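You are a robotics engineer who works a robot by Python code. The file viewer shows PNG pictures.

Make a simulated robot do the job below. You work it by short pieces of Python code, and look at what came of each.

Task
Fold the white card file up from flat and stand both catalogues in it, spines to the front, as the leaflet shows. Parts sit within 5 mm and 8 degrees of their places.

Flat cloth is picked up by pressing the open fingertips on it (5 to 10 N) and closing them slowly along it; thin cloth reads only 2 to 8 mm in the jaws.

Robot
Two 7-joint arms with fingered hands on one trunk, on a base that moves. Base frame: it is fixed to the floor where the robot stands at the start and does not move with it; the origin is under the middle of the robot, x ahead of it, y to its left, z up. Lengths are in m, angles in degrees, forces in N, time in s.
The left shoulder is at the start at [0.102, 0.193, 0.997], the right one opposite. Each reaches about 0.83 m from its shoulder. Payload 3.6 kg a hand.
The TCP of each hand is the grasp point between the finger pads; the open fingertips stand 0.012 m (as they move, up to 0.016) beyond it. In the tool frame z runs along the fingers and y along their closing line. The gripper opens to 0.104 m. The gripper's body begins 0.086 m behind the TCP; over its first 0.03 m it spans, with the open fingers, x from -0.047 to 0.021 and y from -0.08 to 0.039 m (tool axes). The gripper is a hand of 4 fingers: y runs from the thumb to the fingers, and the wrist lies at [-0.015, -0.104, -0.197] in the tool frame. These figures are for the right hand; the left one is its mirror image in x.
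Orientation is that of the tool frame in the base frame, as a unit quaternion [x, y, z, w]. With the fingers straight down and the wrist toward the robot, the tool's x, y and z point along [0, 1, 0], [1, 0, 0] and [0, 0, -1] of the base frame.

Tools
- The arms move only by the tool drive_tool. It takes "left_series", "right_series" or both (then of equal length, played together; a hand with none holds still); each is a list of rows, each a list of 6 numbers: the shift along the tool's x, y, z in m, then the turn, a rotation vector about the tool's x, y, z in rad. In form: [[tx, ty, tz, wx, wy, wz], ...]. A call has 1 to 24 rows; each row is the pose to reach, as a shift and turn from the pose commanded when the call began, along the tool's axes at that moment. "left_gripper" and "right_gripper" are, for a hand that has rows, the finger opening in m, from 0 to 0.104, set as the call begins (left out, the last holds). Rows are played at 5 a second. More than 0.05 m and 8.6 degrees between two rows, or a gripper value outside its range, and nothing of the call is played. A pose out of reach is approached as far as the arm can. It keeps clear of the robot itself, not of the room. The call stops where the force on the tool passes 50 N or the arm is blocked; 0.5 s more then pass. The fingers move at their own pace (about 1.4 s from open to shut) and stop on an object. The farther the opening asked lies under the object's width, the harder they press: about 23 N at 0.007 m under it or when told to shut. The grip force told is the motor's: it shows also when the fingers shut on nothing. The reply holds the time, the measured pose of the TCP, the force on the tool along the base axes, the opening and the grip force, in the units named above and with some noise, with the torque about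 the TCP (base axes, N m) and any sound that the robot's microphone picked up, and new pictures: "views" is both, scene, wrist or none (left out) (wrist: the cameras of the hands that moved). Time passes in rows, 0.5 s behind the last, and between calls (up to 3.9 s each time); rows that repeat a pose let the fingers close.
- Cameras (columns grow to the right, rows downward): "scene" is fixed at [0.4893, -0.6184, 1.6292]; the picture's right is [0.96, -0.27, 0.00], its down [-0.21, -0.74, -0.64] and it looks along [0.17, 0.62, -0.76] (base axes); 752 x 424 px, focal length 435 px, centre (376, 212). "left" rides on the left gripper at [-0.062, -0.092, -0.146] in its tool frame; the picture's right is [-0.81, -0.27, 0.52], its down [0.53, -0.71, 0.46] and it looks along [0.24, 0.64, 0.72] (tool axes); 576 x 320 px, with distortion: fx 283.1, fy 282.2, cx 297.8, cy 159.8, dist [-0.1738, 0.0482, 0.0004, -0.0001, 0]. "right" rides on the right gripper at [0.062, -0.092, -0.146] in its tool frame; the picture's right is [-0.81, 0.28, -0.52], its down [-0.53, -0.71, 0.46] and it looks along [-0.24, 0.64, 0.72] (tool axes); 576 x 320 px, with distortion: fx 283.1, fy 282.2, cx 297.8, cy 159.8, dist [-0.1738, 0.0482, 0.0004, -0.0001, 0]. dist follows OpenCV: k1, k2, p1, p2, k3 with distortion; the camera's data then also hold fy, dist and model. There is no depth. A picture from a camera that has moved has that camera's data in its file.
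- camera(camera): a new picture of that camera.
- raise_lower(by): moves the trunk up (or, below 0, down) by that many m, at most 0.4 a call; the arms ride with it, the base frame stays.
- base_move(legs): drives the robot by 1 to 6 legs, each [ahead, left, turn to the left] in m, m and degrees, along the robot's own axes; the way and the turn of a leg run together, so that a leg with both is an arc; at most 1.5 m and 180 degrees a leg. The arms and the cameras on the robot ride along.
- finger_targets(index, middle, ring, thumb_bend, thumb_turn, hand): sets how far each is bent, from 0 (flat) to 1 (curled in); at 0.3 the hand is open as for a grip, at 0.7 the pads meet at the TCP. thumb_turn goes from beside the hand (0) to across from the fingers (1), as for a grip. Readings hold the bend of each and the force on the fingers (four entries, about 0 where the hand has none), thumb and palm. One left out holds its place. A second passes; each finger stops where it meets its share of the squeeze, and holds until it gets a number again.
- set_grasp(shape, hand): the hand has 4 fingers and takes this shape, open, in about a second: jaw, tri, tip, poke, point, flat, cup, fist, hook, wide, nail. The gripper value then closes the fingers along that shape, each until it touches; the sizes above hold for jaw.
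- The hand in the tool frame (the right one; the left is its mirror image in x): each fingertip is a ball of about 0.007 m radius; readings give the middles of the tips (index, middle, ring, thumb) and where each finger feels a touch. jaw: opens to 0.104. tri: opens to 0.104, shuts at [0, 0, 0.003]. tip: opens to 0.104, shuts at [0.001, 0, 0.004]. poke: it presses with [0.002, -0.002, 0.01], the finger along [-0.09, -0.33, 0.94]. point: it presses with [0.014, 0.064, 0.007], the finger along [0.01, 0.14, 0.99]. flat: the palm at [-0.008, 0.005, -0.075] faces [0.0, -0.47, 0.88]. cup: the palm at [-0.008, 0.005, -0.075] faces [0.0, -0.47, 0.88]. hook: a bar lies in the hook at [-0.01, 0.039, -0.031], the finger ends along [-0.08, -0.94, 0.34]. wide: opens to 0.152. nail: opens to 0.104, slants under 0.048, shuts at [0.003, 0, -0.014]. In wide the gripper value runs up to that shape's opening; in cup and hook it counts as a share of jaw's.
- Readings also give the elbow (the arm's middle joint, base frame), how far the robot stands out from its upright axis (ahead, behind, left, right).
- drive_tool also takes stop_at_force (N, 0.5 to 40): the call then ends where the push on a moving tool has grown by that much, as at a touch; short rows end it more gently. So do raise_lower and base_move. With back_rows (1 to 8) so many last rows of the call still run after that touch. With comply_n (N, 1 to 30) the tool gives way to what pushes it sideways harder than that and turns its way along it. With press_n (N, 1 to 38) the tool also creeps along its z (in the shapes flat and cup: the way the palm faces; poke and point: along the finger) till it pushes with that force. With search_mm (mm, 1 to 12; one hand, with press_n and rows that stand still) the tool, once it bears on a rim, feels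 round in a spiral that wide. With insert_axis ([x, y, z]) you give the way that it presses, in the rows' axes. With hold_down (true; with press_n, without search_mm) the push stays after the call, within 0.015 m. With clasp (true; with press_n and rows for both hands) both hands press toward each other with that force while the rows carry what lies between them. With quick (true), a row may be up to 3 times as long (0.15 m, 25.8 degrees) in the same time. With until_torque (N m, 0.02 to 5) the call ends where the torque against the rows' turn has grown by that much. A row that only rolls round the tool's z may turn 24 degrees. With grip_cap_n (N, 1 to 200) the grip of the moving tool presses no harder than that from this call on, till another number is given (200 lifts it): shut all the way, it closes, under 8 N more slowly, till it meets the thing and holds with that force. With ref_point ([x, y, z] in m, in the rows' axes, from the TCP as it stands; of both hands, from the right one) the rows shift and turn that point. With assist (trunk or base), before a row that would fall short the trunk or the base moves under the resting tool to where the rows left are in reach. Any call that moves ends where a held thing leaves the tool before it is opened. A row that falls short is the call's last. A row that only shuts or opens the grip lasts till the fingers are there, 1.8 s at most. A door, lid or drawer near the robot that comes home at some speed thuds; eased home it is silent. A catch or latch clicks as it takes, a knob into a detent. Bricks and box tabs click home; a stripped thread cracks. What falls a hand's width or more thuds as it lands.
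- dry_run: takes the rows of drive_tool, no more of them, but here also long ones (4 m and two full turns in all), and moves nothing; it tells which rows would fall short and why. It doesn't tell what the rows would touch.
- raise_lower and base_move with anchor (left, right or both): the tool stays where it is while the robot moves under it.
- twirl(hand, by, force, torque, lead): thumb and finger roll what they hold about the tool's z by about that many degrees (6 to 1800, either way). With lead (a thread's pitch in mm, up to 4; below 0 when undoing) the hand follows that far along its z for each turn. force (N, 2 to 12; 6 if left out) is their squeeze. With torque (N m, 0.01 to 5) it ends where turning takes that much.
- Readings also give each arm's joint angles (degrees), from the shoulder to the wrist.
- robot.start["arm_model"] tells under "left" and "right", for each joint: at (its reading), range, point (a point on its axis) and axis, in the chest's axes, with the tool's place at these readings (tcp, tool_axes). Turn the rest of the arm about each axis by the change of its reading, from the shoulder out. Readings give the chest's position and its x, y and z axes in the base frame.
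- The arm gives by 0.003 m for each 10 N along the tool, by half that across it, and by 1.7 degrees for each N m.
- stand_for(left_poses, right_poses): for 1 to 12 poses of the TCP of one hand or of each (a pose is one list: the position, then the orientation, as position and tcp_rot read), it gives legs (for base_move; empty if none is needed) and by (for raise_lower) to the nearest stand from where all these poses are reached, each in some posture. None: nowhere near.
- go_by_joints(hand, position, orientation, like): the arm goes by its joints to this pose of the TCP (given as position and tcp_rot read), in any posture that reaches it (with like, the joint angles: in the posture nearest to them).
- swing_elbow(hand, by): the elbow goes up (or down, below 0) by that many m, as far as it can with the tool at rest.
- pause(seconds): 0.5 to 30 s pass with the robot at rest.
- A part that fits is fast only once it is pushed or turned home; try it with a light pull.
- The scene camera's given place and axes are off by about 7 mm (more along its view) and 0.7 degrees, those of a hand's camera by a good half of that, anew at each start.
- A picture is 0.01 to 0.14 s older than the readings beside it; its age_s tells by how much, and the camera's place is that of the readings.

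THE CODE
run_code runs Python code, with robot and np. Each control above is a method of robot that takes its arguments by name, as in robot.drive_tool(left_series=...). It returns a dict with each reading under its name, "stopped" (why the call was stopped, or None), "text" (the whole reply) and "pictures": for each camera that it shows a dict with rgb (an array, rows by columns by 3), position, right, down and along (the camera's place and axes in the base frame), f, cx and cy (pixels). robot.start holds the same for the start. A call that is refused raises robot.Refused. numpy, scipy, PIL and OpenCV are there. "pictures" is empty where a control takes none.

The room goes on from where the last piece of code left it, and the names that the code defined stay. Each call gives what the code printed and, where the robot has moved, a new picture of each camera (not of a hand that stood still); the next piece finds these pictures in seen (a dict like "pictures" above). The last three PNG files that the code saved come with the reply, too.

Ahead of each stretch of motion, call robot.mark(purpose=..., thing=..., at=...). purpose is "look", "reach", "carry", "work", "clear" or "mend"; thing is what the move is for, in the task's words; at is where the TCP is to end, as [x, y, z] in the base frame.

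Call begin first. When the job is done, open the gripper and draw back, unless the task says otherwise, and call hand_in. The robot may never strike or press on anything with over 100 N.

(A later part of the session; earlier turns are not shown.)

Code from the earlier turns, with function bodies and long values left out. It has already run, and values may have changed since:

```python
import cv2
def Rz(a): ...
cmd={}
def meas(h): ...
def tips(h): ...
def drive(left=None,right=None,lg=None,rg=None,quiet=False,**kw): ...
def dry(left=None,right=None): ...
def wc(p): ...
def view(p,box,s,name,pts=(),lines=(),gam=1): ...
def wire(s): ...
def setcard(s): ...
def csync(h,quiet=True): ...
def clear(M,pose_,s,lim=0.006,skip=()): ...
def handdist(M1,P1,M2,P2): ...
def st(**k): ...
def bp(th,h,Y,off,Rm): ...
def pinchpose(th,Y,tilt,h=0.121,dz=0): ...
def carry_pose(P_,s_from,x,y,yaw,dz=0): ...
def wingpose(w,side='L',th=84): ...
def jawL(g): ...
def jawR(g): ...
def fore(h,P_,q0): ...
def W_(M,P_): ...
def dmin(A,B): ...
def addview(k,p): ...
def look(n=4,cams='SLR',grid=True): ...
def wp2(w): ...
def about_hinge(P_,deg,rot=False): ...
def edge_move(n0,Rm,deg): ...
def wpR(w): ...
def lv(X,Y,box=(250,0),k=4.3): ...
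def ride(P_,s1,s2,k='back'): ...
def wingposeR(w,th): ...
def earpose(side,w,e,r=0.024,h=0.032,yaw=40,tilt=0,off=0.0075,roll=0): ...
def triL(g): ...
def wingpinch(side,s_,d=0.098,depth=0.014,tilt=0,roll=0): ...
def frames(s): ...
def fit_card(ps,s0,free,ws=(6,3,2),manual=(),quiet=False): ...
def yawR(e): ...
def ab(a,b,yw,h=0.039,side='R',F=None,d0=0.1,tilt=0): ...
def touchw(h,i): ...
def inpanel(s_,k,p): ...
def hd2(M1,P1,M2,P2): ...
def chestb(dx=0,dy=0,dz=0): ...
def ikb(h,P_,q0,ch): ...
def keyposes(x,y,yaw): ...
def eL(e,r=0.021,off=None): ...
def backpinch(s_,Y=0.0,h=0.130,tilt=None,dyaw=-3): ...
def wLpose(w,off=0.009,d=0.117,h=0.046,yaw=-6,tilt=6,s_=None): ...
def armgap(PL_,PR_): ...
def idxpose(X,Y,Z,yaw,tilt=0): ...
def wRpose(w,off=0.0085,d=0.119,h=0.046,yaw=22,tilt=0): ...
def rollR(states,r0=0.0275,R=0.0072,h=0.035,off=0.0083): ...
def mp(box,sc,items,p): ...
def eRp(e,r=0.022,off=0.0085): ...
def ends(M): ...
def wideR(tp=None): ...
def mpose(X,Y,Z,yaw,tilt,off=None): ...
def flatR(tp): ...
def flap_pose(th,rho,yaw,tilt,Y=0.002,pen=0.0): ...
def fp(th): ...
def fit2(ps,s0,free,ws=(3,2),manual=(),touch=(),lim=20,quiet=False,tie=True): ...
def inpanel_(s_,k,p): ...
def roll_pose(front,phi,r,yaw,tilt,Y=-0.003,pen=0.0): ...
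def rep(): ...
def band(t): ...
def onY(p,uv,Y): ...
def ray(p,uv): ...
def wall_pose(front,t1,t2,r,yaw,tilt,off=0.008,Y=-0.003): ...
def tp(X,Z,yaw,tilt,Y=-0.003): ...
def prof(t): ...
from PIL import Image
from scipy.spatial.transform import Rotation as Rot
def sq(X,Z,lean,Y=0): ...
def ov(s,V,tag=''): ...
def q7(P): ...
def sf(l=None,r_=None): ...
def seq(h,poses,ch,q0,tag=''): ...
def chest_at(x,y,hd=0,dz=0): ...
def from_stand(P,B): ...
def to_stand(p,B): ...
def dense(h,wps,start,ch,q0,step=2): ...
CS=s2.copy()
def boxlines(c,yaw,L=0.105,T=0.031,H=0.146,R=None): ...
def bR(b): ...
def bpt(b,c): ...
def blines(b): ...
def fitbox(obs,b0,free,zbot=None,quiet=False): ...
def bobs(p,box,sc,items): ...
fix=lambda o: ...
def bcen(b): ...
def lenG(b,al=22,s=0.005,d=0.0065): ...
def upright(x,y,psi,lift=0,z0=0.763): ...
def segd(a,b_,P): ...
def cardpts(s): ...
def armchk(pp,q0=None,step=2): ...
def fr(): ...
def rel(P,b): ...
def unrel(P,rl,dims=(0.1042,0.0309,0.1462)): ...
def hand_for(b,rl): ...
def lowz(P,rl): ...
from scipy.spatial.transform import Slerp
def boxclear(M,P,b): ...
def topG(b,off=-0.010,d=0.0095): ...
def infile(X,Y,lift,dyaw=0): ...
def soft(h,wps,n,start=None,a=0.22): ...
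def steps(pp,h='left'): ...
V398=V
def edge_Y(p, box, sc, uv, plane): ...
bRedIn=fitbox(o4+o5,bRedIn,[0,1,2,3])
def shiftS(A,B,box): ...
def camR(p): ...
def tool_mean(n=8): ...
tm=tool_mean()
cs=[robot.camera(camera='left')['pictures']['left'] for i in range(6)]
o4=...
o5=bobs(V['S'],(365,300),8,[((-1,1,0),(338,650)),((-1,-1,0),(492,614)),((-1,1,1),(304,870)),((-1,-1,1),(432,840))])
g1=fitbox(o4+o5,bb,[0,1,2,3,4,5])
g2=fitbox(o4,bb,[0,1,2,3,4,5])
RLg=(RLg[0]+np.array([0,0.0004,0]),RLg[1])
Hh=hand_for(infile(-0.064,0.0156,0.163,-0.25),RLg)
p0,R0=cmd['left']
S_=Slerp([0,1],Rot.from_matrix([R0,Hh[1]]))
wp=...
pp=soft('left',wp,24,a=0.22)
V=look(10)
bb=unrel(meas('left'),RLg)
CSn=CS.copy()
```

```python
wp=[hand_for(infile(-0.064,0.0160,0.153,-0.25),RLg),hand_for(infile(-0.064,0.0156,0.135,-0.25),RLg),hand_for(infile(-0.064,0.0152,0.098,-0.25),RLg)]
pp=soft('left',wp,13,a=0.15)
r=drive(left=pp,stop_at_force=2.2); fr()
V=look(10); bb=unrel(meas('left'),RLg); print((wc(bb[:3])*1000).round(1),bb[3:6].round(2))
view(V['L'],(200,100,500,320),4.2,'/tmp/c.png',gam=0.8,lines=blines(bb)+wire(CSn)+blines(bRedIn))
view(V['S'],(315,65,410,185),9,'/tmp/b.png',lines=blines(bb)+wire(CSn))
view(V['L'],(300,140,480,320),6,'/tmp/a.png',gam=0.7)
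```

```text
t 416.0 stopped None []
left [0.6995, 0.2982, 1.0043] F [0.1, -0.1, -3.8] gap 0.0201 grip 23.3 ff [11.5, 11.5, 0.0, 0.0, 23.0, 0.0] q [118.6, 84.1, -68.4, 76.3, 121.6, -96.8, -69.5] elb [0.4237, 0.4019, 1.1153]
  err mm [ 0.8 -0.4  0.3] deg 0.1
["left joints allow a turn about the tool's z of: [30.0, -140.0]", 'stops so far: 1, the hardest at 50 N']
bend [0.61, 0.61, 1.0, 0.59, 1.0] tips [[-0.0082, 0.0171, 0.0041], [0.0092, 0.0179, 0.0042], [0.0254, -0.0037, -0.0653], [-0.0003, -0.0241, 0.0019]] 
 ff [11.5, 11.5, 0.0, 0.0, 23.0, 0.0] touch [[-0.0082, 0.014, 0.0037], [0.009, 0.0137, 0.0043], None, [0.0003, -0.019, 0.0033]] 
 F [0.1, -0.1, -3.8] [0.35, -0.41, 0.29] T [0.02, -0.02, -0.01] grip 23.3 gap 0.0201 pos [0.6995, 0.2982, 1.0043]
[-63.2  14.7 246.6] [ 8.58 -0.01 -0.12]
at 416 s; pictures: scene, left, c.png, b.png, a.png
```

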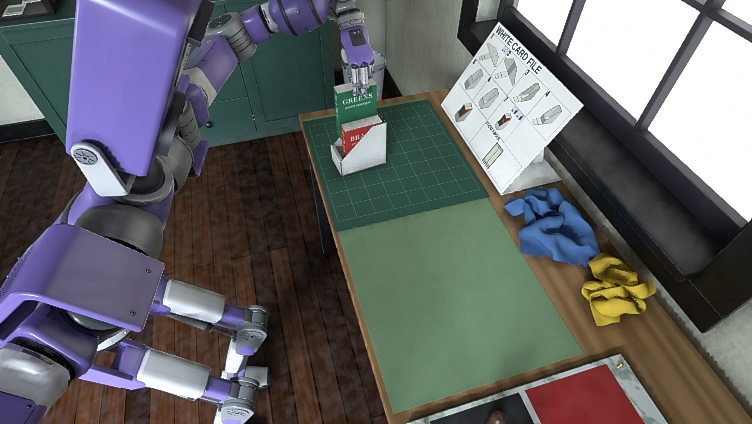

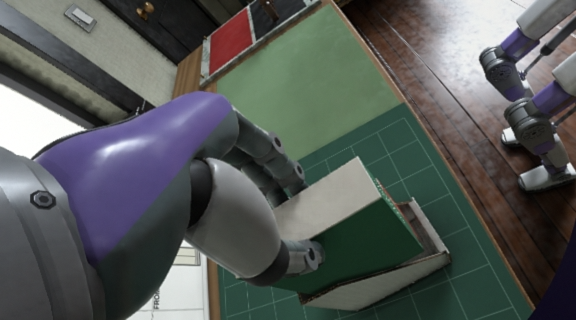

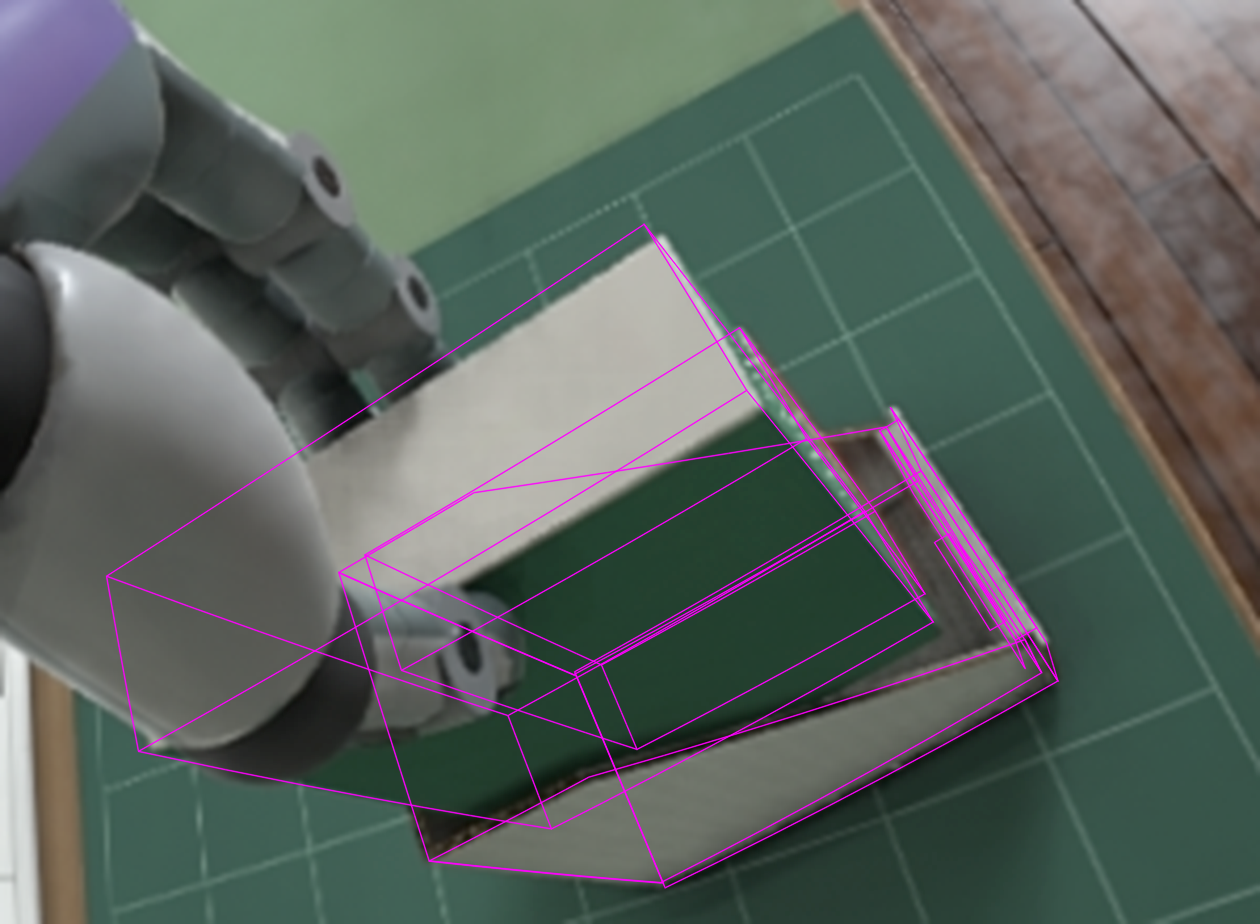

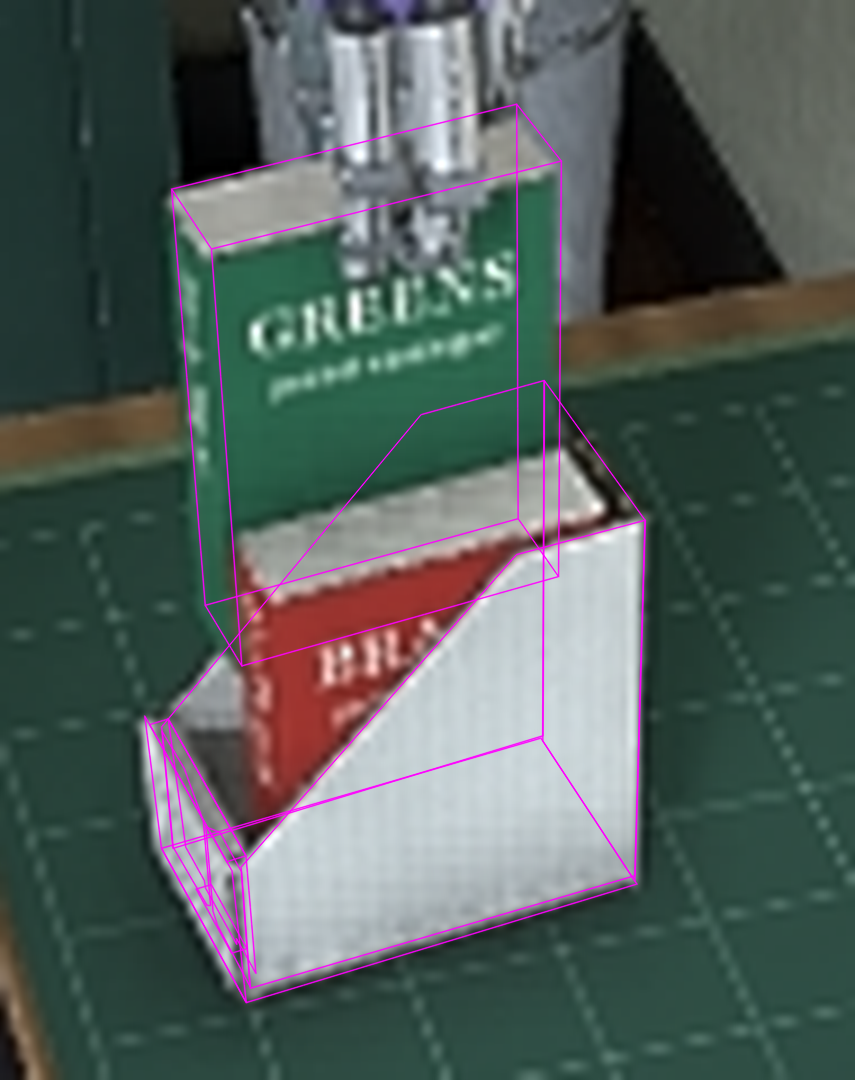

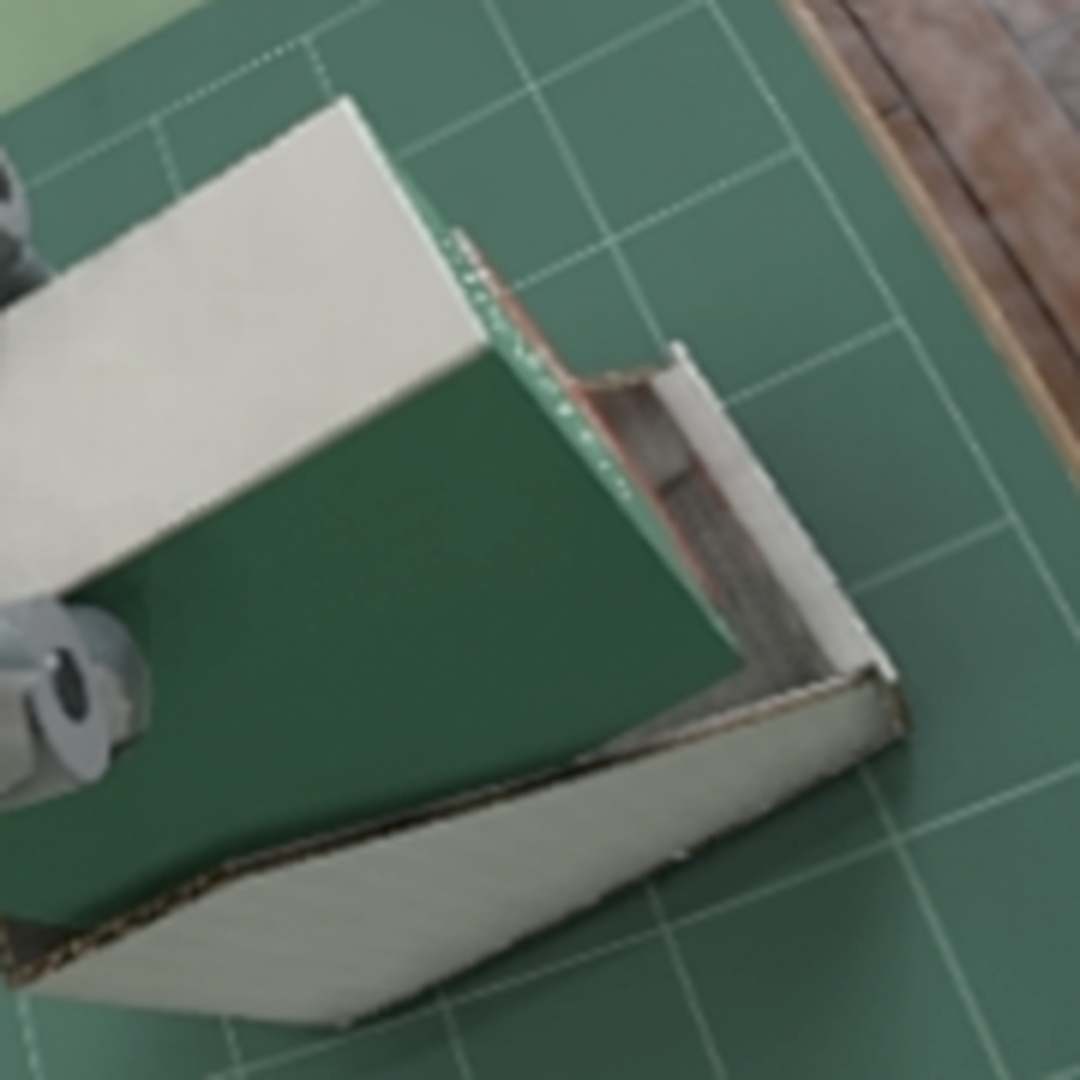

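```python
o4=bobs(V['L'],(300,140),6,[((-1,-1,0),(347,96)),((-1,1,0),(490,343)),((-1,1,1),(745,661))])+bobs(V['L'],(200,100),4.2,[((1,1,0),(143,754))])
o5=bobs(V['S'],(315,65),9,[((-1,1,0),(170,196)),((-1,-1,0),(209,255)),((1,-1,0),(558,168)),((1,1,0),(515,115))])
g1=fitbox(o4+o5,bb,[0,1,2,3,4,5]); g2=fitbox(o4+o5,bb,[0,1,2,3])
for f_ in (bb,g1,g2): print([(wc(bpt(f_,c))*1000).round(1).tolist() for c in ((-1,1,1),(1,1,1),(-1,1,0),(1,1,0))])
print(rel(meas('left'),g2)[0].round(4),RLg[0].round(4))
print([(wc(t)*1000).round(1).tolist() for t in tips('left')])
```

```text
box [0.6997 0.3018 1.0093] [ 7.41 -0.07 -0.12] [104.2  30.9 146.2] res [-0.2  0.4 -0.2 -0.2 -0.2  0.1  1.3 -0.3 -0.3 -0.6 -0.5 -0.5 -0.1 -0.1
 -0.1 -0.6]
box [0.6997 0.3018 1.0093] [ 7.38 -0.01 -0.12] [104.2  30.9 146.2] res [-0.3  0.4 -0.3 -0.1 -0.1  0.1  1.4 -0.3 -0.3 -0.6 -0.5 -0.5 -0.1 -0.1
 -0.  -0.6]
[[-115.2, 30.1, 100.4], [-11.0, 29.7, 100.4], [-115.3, 30.4, 246.6], [-11.1, 30.0, 246.6]]
[[-115.5, 32.4, 98.5], [-11.4, 29.8, 98.6], [-115.7, 32.7, 244.7], [-11.5, 30.1, 244.8]]
[[-115.7, 32.4, 98.5], [-11.5, 29.8, 98.6], [-115.7, 32.7, 244.7], [-11.5, 30.1, 244.8]]
[ 0.0007 -0.0035 -0.005 ] [ 0.0014 -0.0023 -0.0069]
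[[-73.5, -4.4, 235.8], [-56.2, -5.8, 235.6], [-39.0, 15.6, 305.0], [-64.3, 36.5, 237.8]]
at 416 s; pictures: none, as the robot has not moved
```

```python
RLg=rel(meas('left'),g2)
print('TCP Z at end',(wc(hand_for(infile(-0.0635,0.0148,0.0185,-0.35),RLg)[0])*1000).round(1))
wp=[hand_for(infile(-0.0635,0.0148,0.085,-0.35),RLg),hand_for(infile(-0.0635,0.0148,0.0185,-0.35),RLg)]
pp=soft('left',wp,17,a=0.12)
r=drive(left=pp,stop_at_force=2.2); fr()
V=look(8); bb=unrel(meas('left'),RLg); print((wc(bb[:3])*1000).round(1),bb[3:6].round(2)); print([(wc(t)*1000).round(1).tolist() for t in tips('left')])
view(V['L'],(200,100,500,320),4.2,'/tmp/c.png',gam=0.8,lines=blines(bb)+wire(CSn)+blines(bRedIn))
view(V['S'],(315,85,410,185),10,'/tmp/b.png')
view(V['L'],(300,120,490,320),5.5,'/tmp/a.png',gam=0.7)
```

```text
TCP Z at end [-64.2  11.3 161.9]
t 420.3 stopped stopped in row 17 (left hand): the force on the tool changed by as much as was asked; the commanded pose now lies on the row's line, as far along as the tool got []
left [0.6989, 0.2964, 0.928] F [-0.5, -0.9, -2.3] gap 0.0201 grip 22.9 ff [11.4, 12.9, 0.0, 0.0, 23.1, 0.1] q [108.6, 86.7, -72.7, 79.3, 124.6, -84.5, -76.2] elb [0.4112, 0.4055, 1.1079]
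  err mm [-1.3 -0.7  1.6] deg 0.3
["left joints allow a turn about the tool's z of: [100.0, -160.0]", 'stops so far: 1, the hardest at 50 N', "stopped in row 17 (left hand): the force on the tool changed by as much as was asked; the commanded pose now lies on the row's line, as far along as the tool got"]
bend [0.61, 0.61, 1.0, 0.59, 1.0] tips [[-0.0082, 0.0171, 0.0041], [0.0092, 0.0179, 0.0042], [0.0254, -0.0037, -0.0653], [-0.0003, -0.0241, 0.0019]] 
 ff [11.4, 12.9, 0.0, 0.0, 23.1, 0.1] touch [[-0.0078, 0.0138, 0.0045], [0.0093, 0.0136, 0.0048], None, [0.0002, -0.0188, 0.0034]] 
 F [-0.5, -0.9, -2.3] [0.35, -0.41, 0.29] T [-0.01, -0.01, -0.03] grip 22.9 gap 0.0201 pos [0.6989, 0.2964, 0.928]
[-64.9  14.3 168.5] [8.18 0.1  0.01]
[[-74.2, -6.2, 159.5], [-56.8, -7.3, 159.3], [-39.8, 14.1, 228.6], [-65.5, 34.9, 161.6]]
at 420 s; pictures: scene, left, c.png, b.png, a.png
```

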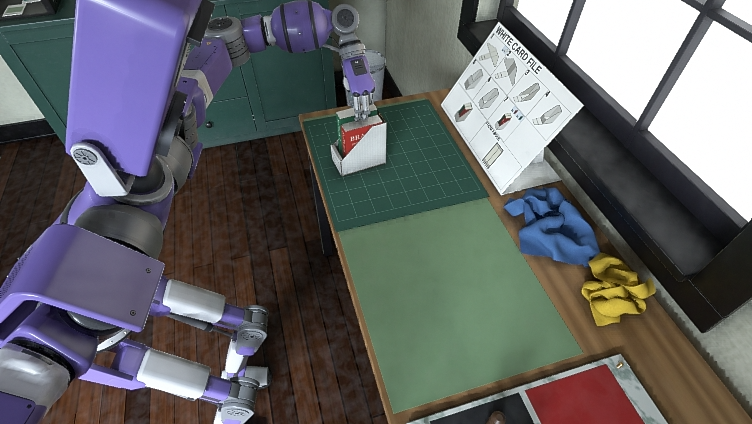

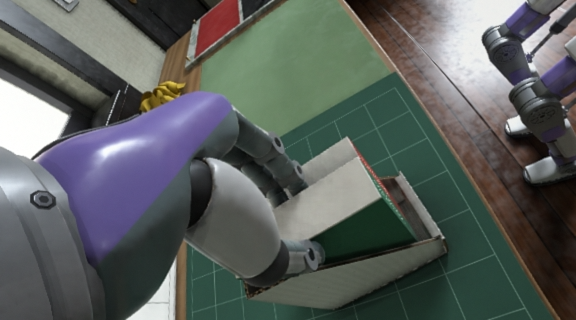

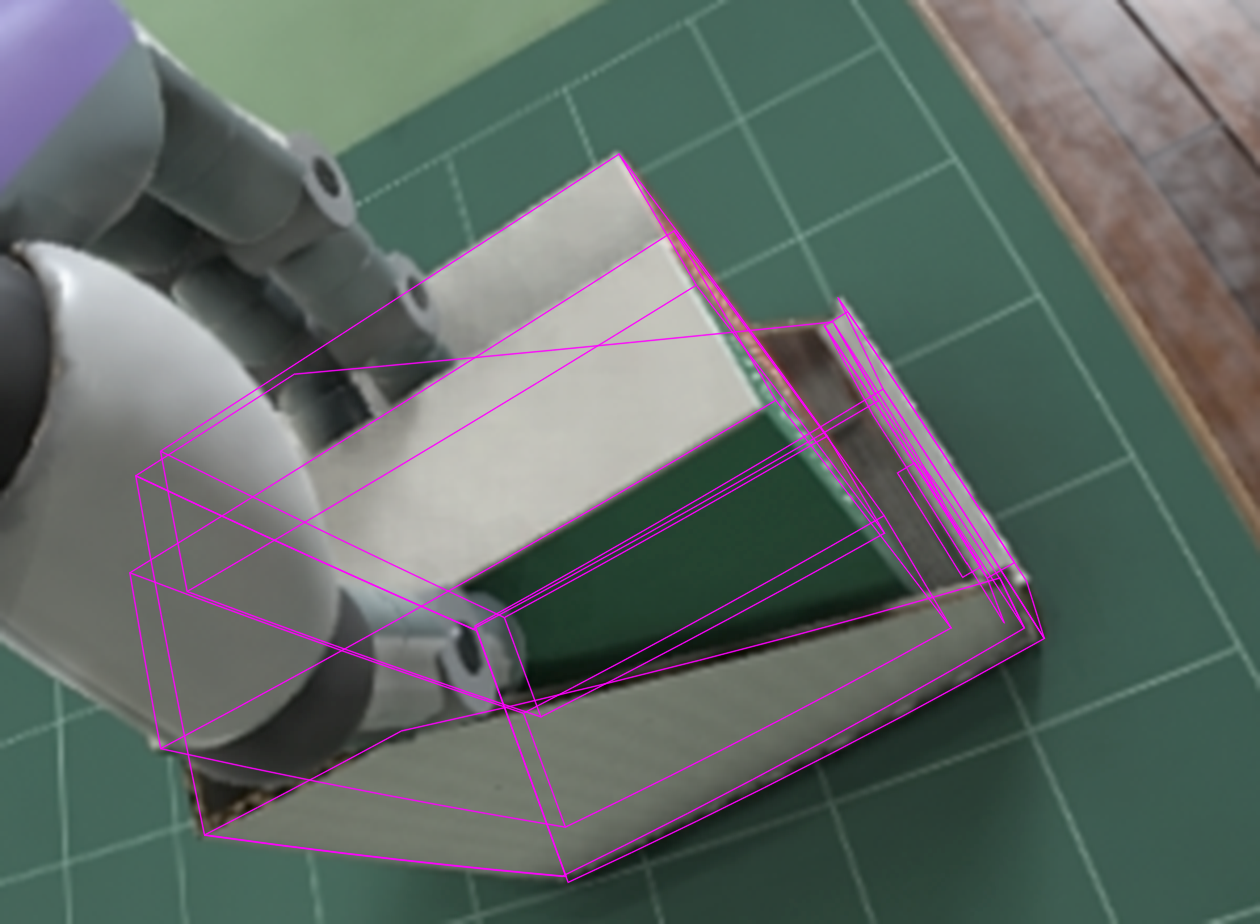

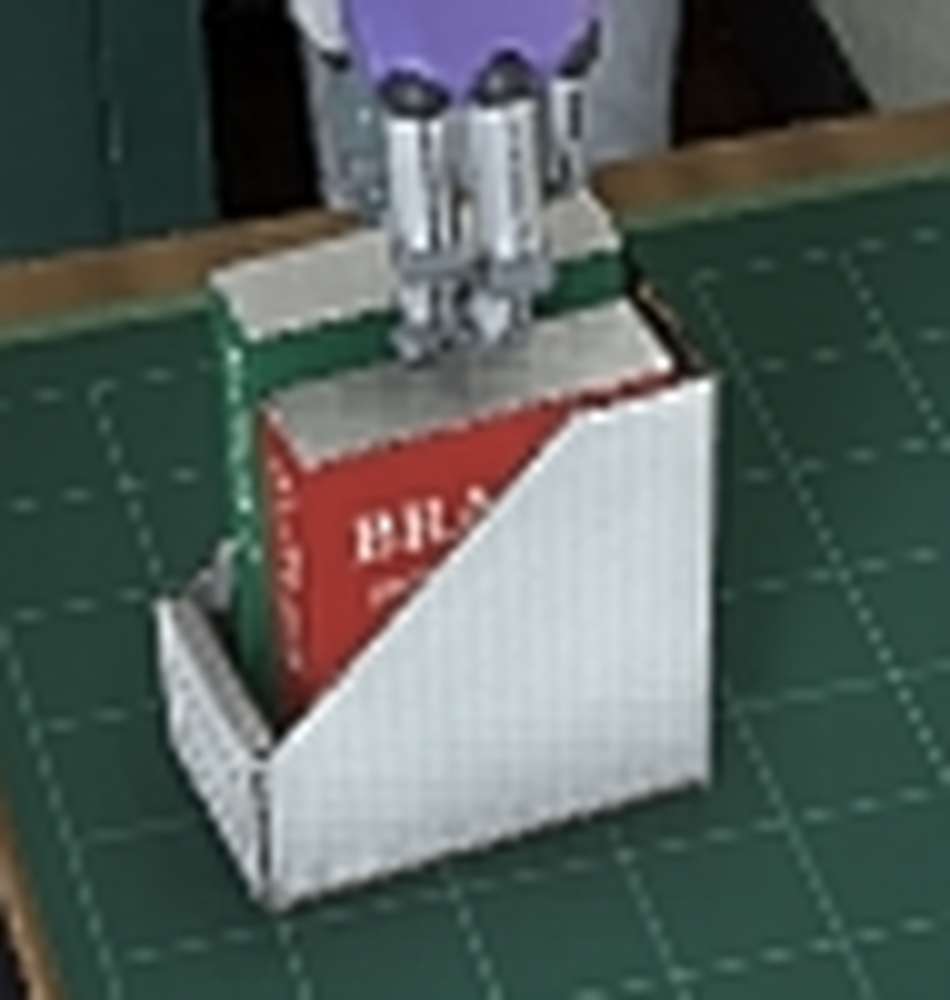

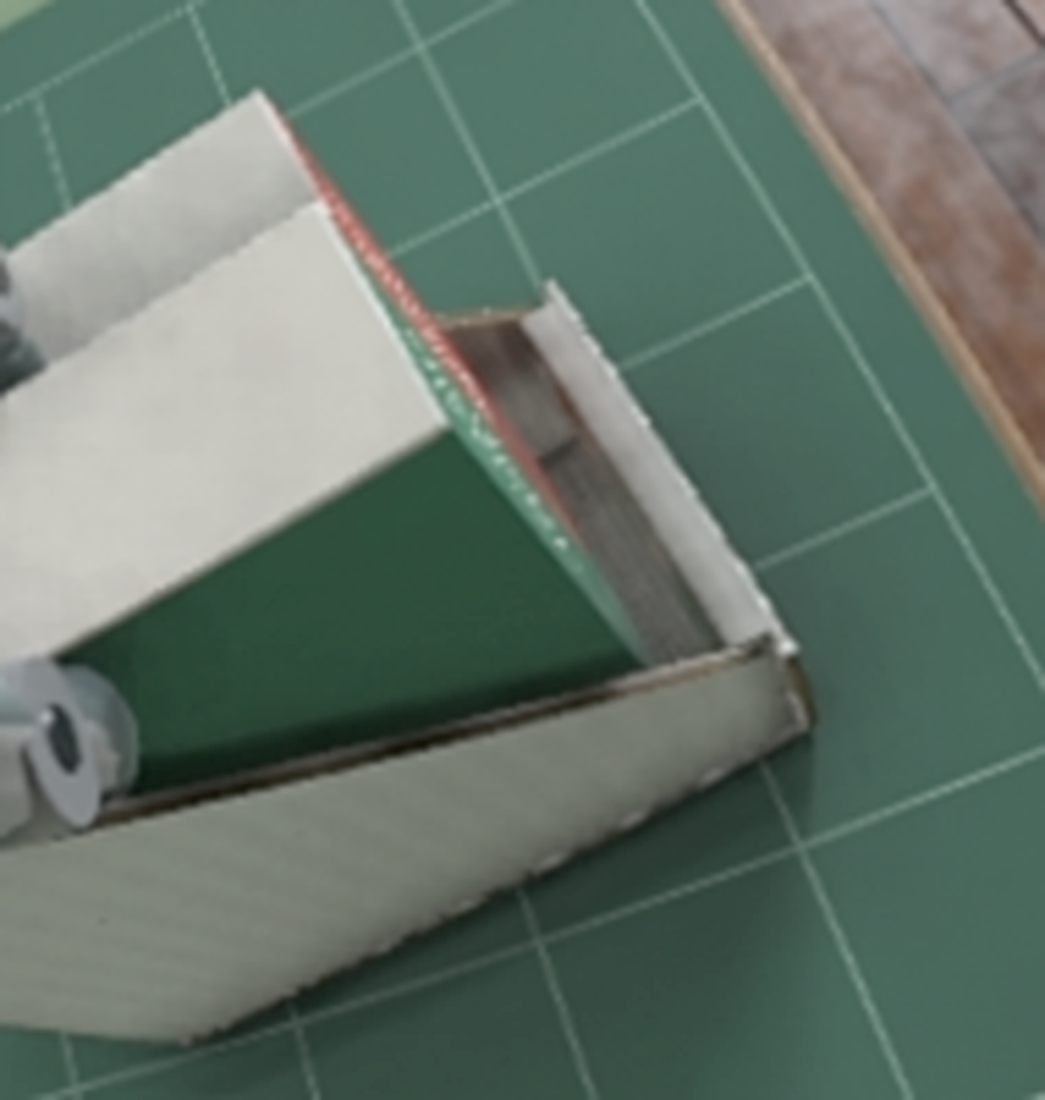

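```python
csync('left',quiet=False)
p0,R0=cmd['left']
pp=[(p0+[0,0,0.0012],R0)]+[(p0+[0,0,0.002],R0)]*8
r=drive(left=pp,lg=0.046,grip_cap_n=5); fr()
V=look(8)
view(V['S'],(315,85,410,185),10,'/tmp/b.png')
view(V['L'],(220,120,490,320),4.5,'/tmp/a.png',gam=0.7)
```

```text
left cmd-meas mm [ 1.6  0.2 -1. ] deg [-0.01 -0.11  0.26]
t 422.1 stopped None []
left [0.7002, 0.2969, 0.9292] F [1.0, 0.3, -0.8] gap 0.0468 grip 0.1 ff [0.0, 0.0, 0.1, 0.1, 0.1, 0.0] q [108.8, 86.8, -72.5, 79.5, 124.5, -84.8, -76.0] elb [0.4114, 0.4039, 1.1069]
  err mm [-0.3  0.3  0.2] deg 0.1
["left joints allow a turn about the tool's z of: [100.0, -160.0]", 'stops so far: 1, the hardest at 50 N']
bend [0.53, 0.52, 0.95, 0.53, 1.0] tips [[-0.0088, 0.0289, 0.0032], [0.0082, 0.0302, 0.0038], [0.0252, -0.0073, -0.0554], [0.0011, -0.0314, 0.0029]] 
 ff [0.0, 0.0, 0.1, 0.1, 0.1, 0.0] touch [[-0.0078, 0.0138, 0.0045], [0.0093, 0.0136, 0.0048], None, [0.0002, -0.0188, 0.0034]] 
 F [1.0, 0.3, -0.8] [0.01, 0.09, 0.11] T [0.01, 0.0, -0.03] grip 0.1 gap 0.0468 pos [0.7002, 0.2969, 0.9292]
at 422 s; pictures: scene, left, b.png, a.png
```

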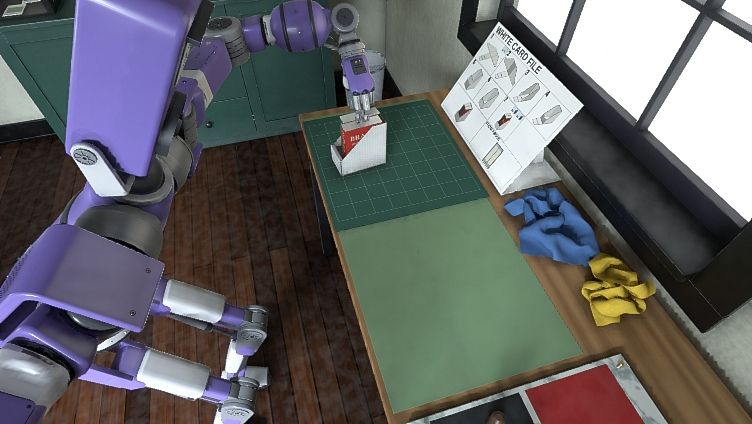

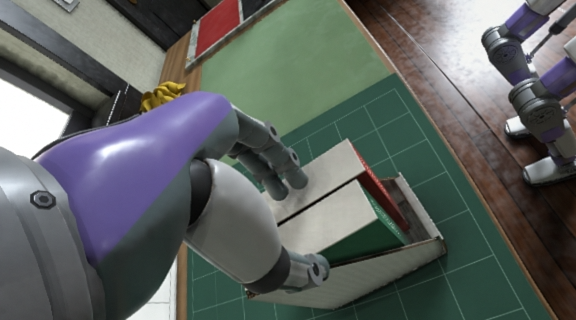

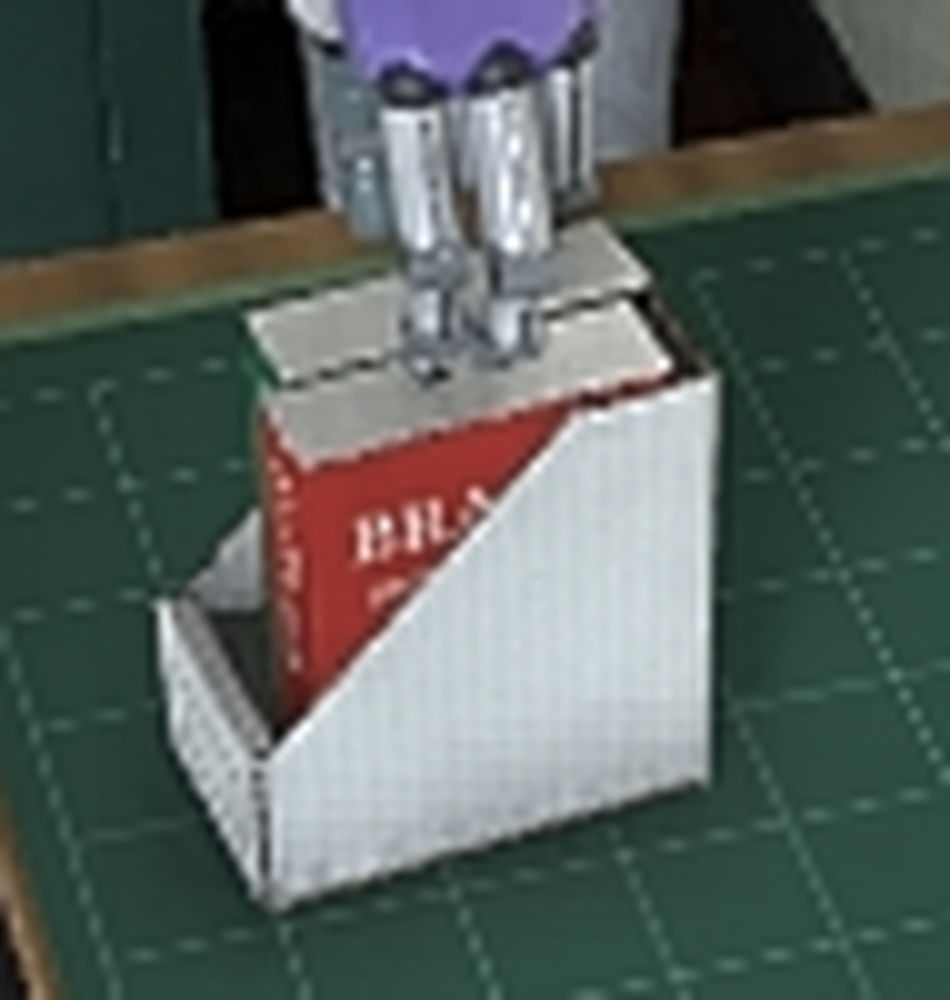

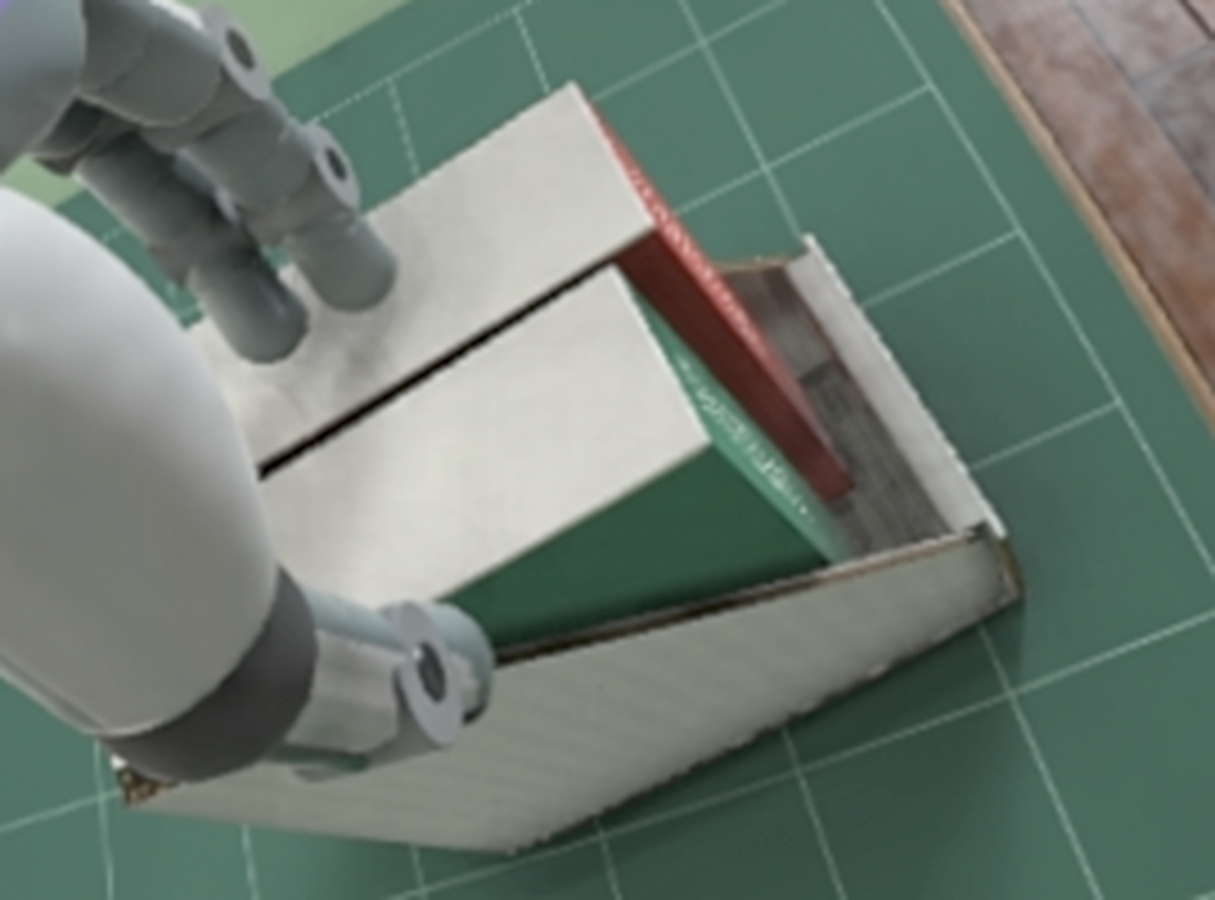

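```python
V422=V
o4=bobs(V['L'],(220,120),4.5,[((-1,-1,0),(613,265)),((-1,1,0),(711,441))])
o5=bobs(V['S'],(315,85),10,[((-1,1,0),(243,317)),((-1,-1,0),(283,384)),((1,-1,0),(652,285)),((1,1,0),(603,222))])
bG0=infile(-0.055,0.0148,0.002,-0.35)
bGin=fitbox(o4+o5,bG0,[0,1,2,3])
o4r=bobs(V['L'],(220,120),4.5,[((-1,-1,0),(575,83)),((-1,1,0),(657,228)),((-1,1,1),(855,488))])
o5r=bobs(V['S'],(315,85),10,[((-1,1,0),(262,400)),((-1,-1,0),(303,467)),((1,-1,0),(676,368)),((1,1,0),(630,303))])
bRin=fitbox(o4r+o5r,bRedIn,[0,1,2,3])
CS=CSn.copy(); setcard(CS); yawc=CS[2]
dX=Rz(yawc)@np.array([1,0,0.]); dY=Rz(yawc)@np.array([0,1,0.])
for b_ in (bGin,bRin): print((wc(b_[:3])*1000).round(1),round(b_[3]-yawc,2),[(wc(bpt(b_,c))*1000).round(1).tolist() for c in ((-1,-1,0),(1,-1,0),(-1,1,0),(1,1,0))])
view(V['L'],(220,120,490,320),4.5,'/tmp/a.png',gam=0.7,lines=blines(bGin)+blines(bRin)+wire(CS))
view(V['S'],(440,15,590,200),6,'/tmp/b.png')
```

```text
box [0.7096 0.3023 0.9145] [8.46 0.   0.  ] [104.2  30.9 146.2] res [ 0.5  0.3 -0.1 -0.4  0.4 -0.2  0.6 -0.2 -0.1 -0.1  0.2 -0.2]
box [0.7062 0.2672 0.9144] [ 7.08 -0.   -0.12] [104.2  30.9 146.2] res [ 0.2  0.6 -0.2 -0.2  0.  -0.5  0.1 -0.4 -0.  -0.1 -0.   0.1  0.  -0.1]
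[-54.4  15.9 150.5] 0.11 [[-106.4, 0.3, 150.5], [-2.2, 0.5, 150.5], [-106.5, 31.2, 150.5], [-2.3, 31.4, 150.5]]
[-62.8 -18.4 150.3] -1.27 [[-115.2, -32.6, 150.4], [-11.1, -35.0, 150.4], [-114.6, -1.8, 150.3], [-10.4, -4.1, 150.3]]
at 422 s; pictures: a.png, b.png
```

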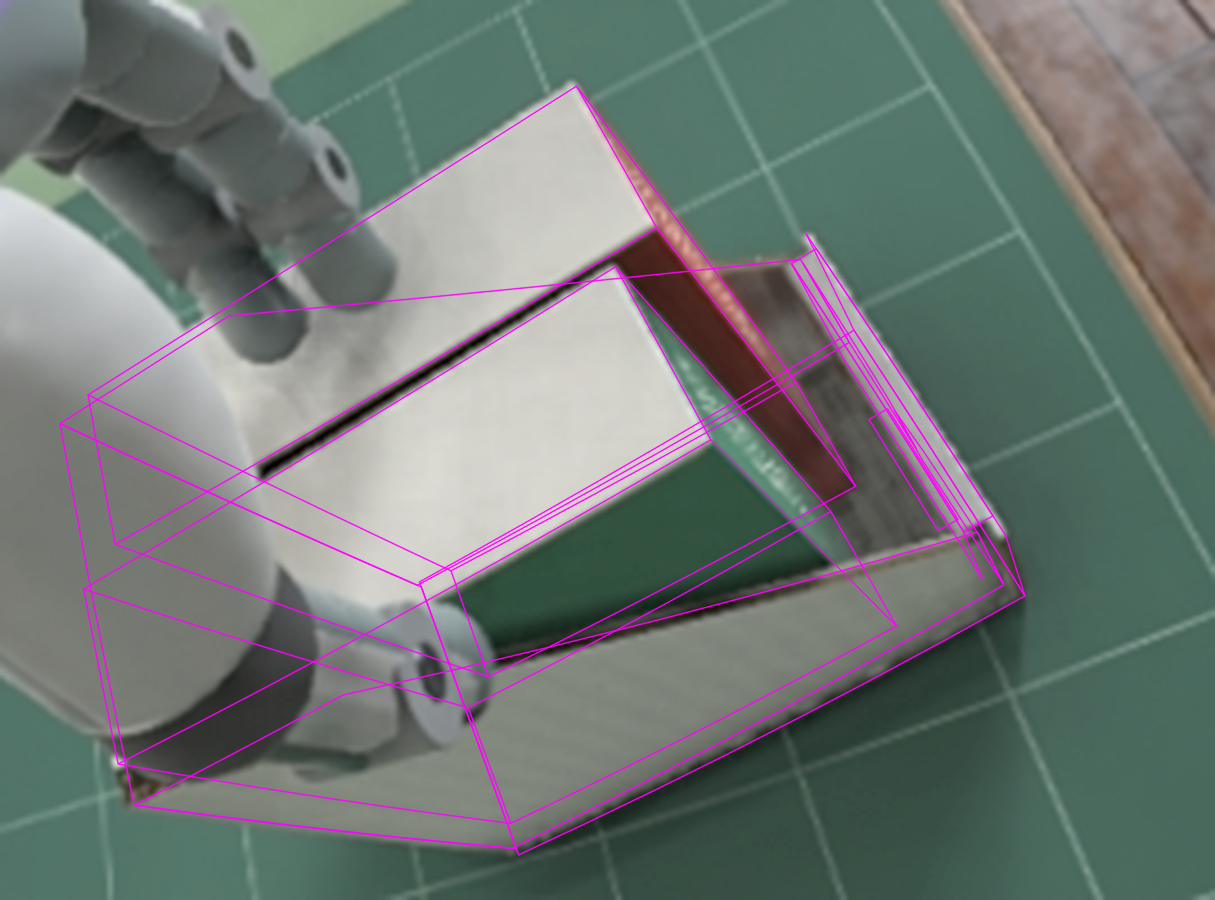

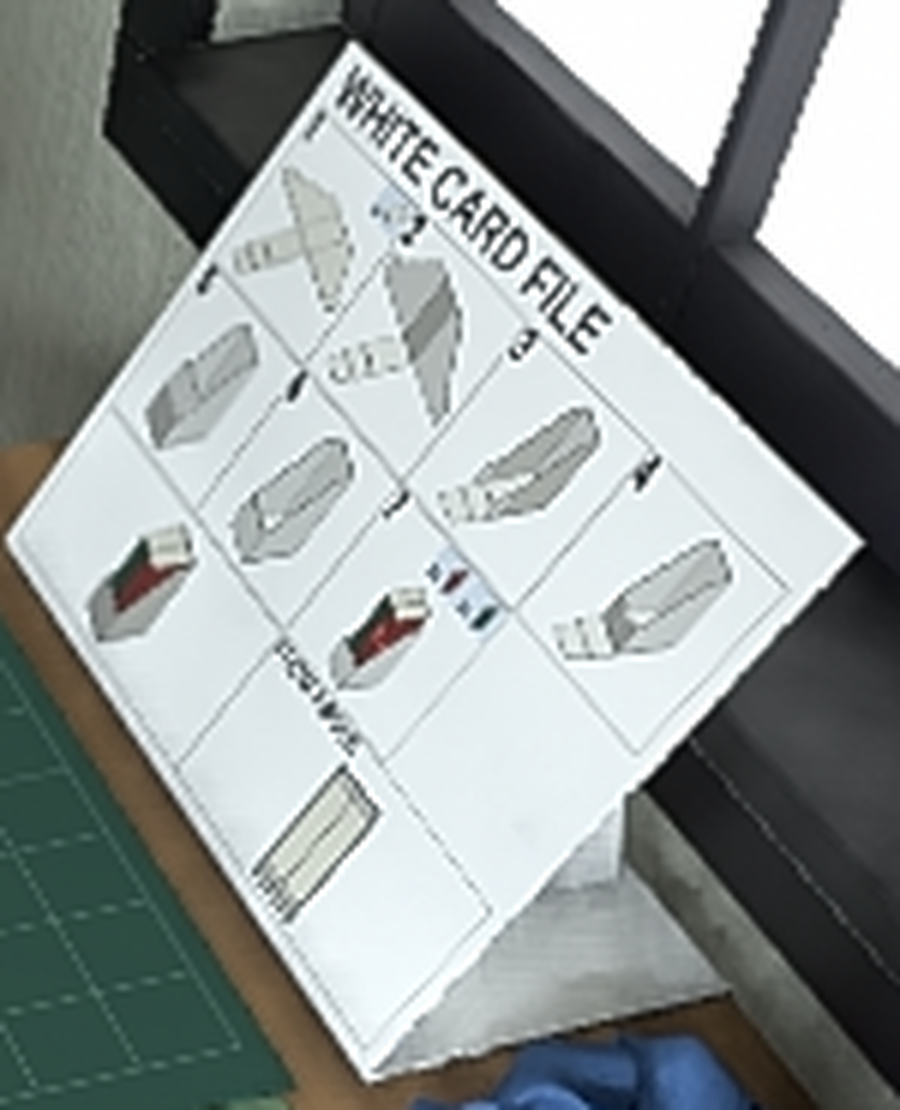

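```python
import glob, os
Vs=look(24,cams='S')
src=np.float32([(352,42),(862,542),(368,1080),(8,540)])/6+np.float32([440,15])-0.5
Wd,Hd=1500,1500
M=cv2.getPerspectiveTransform(src,np.float32([(0,0),(Wd,0),(Wd,Hd),(0,Hd)]))
im=cv2.warpPerspective(np.ascontiguousarray(Vs['S']['rgb']).astype(np.float32),M,(Wd,Hd),flags=cv2.INTER_CUBIC)
Image.fromarray(np.clip(im[900:1500,0:1500],0,255).astype(np.uint8)).save('/tmp/b.png')
view(V398['L'],(130,230,215,320),10,'/tmp/a.png',gam=1.5)
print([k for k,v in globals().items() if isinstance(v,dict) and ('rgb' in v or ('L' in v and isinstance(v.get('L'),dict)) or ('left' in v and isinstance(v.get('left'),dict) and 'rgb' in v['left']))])
print(sorted(os.path.basename(f) for f in glob.glob('/tmp/*.png')))
```

```text
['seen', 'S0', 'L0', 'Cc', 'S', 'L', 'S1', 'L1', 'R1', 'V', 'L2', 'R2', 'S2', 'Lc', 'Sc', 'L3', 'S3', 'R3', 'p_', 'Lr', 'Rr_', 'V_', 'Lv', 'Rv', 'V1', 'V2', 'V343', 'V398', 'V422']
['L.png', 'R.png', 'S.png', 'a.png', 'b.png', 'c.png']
at 422 s; pictures: b.png, a.png
```

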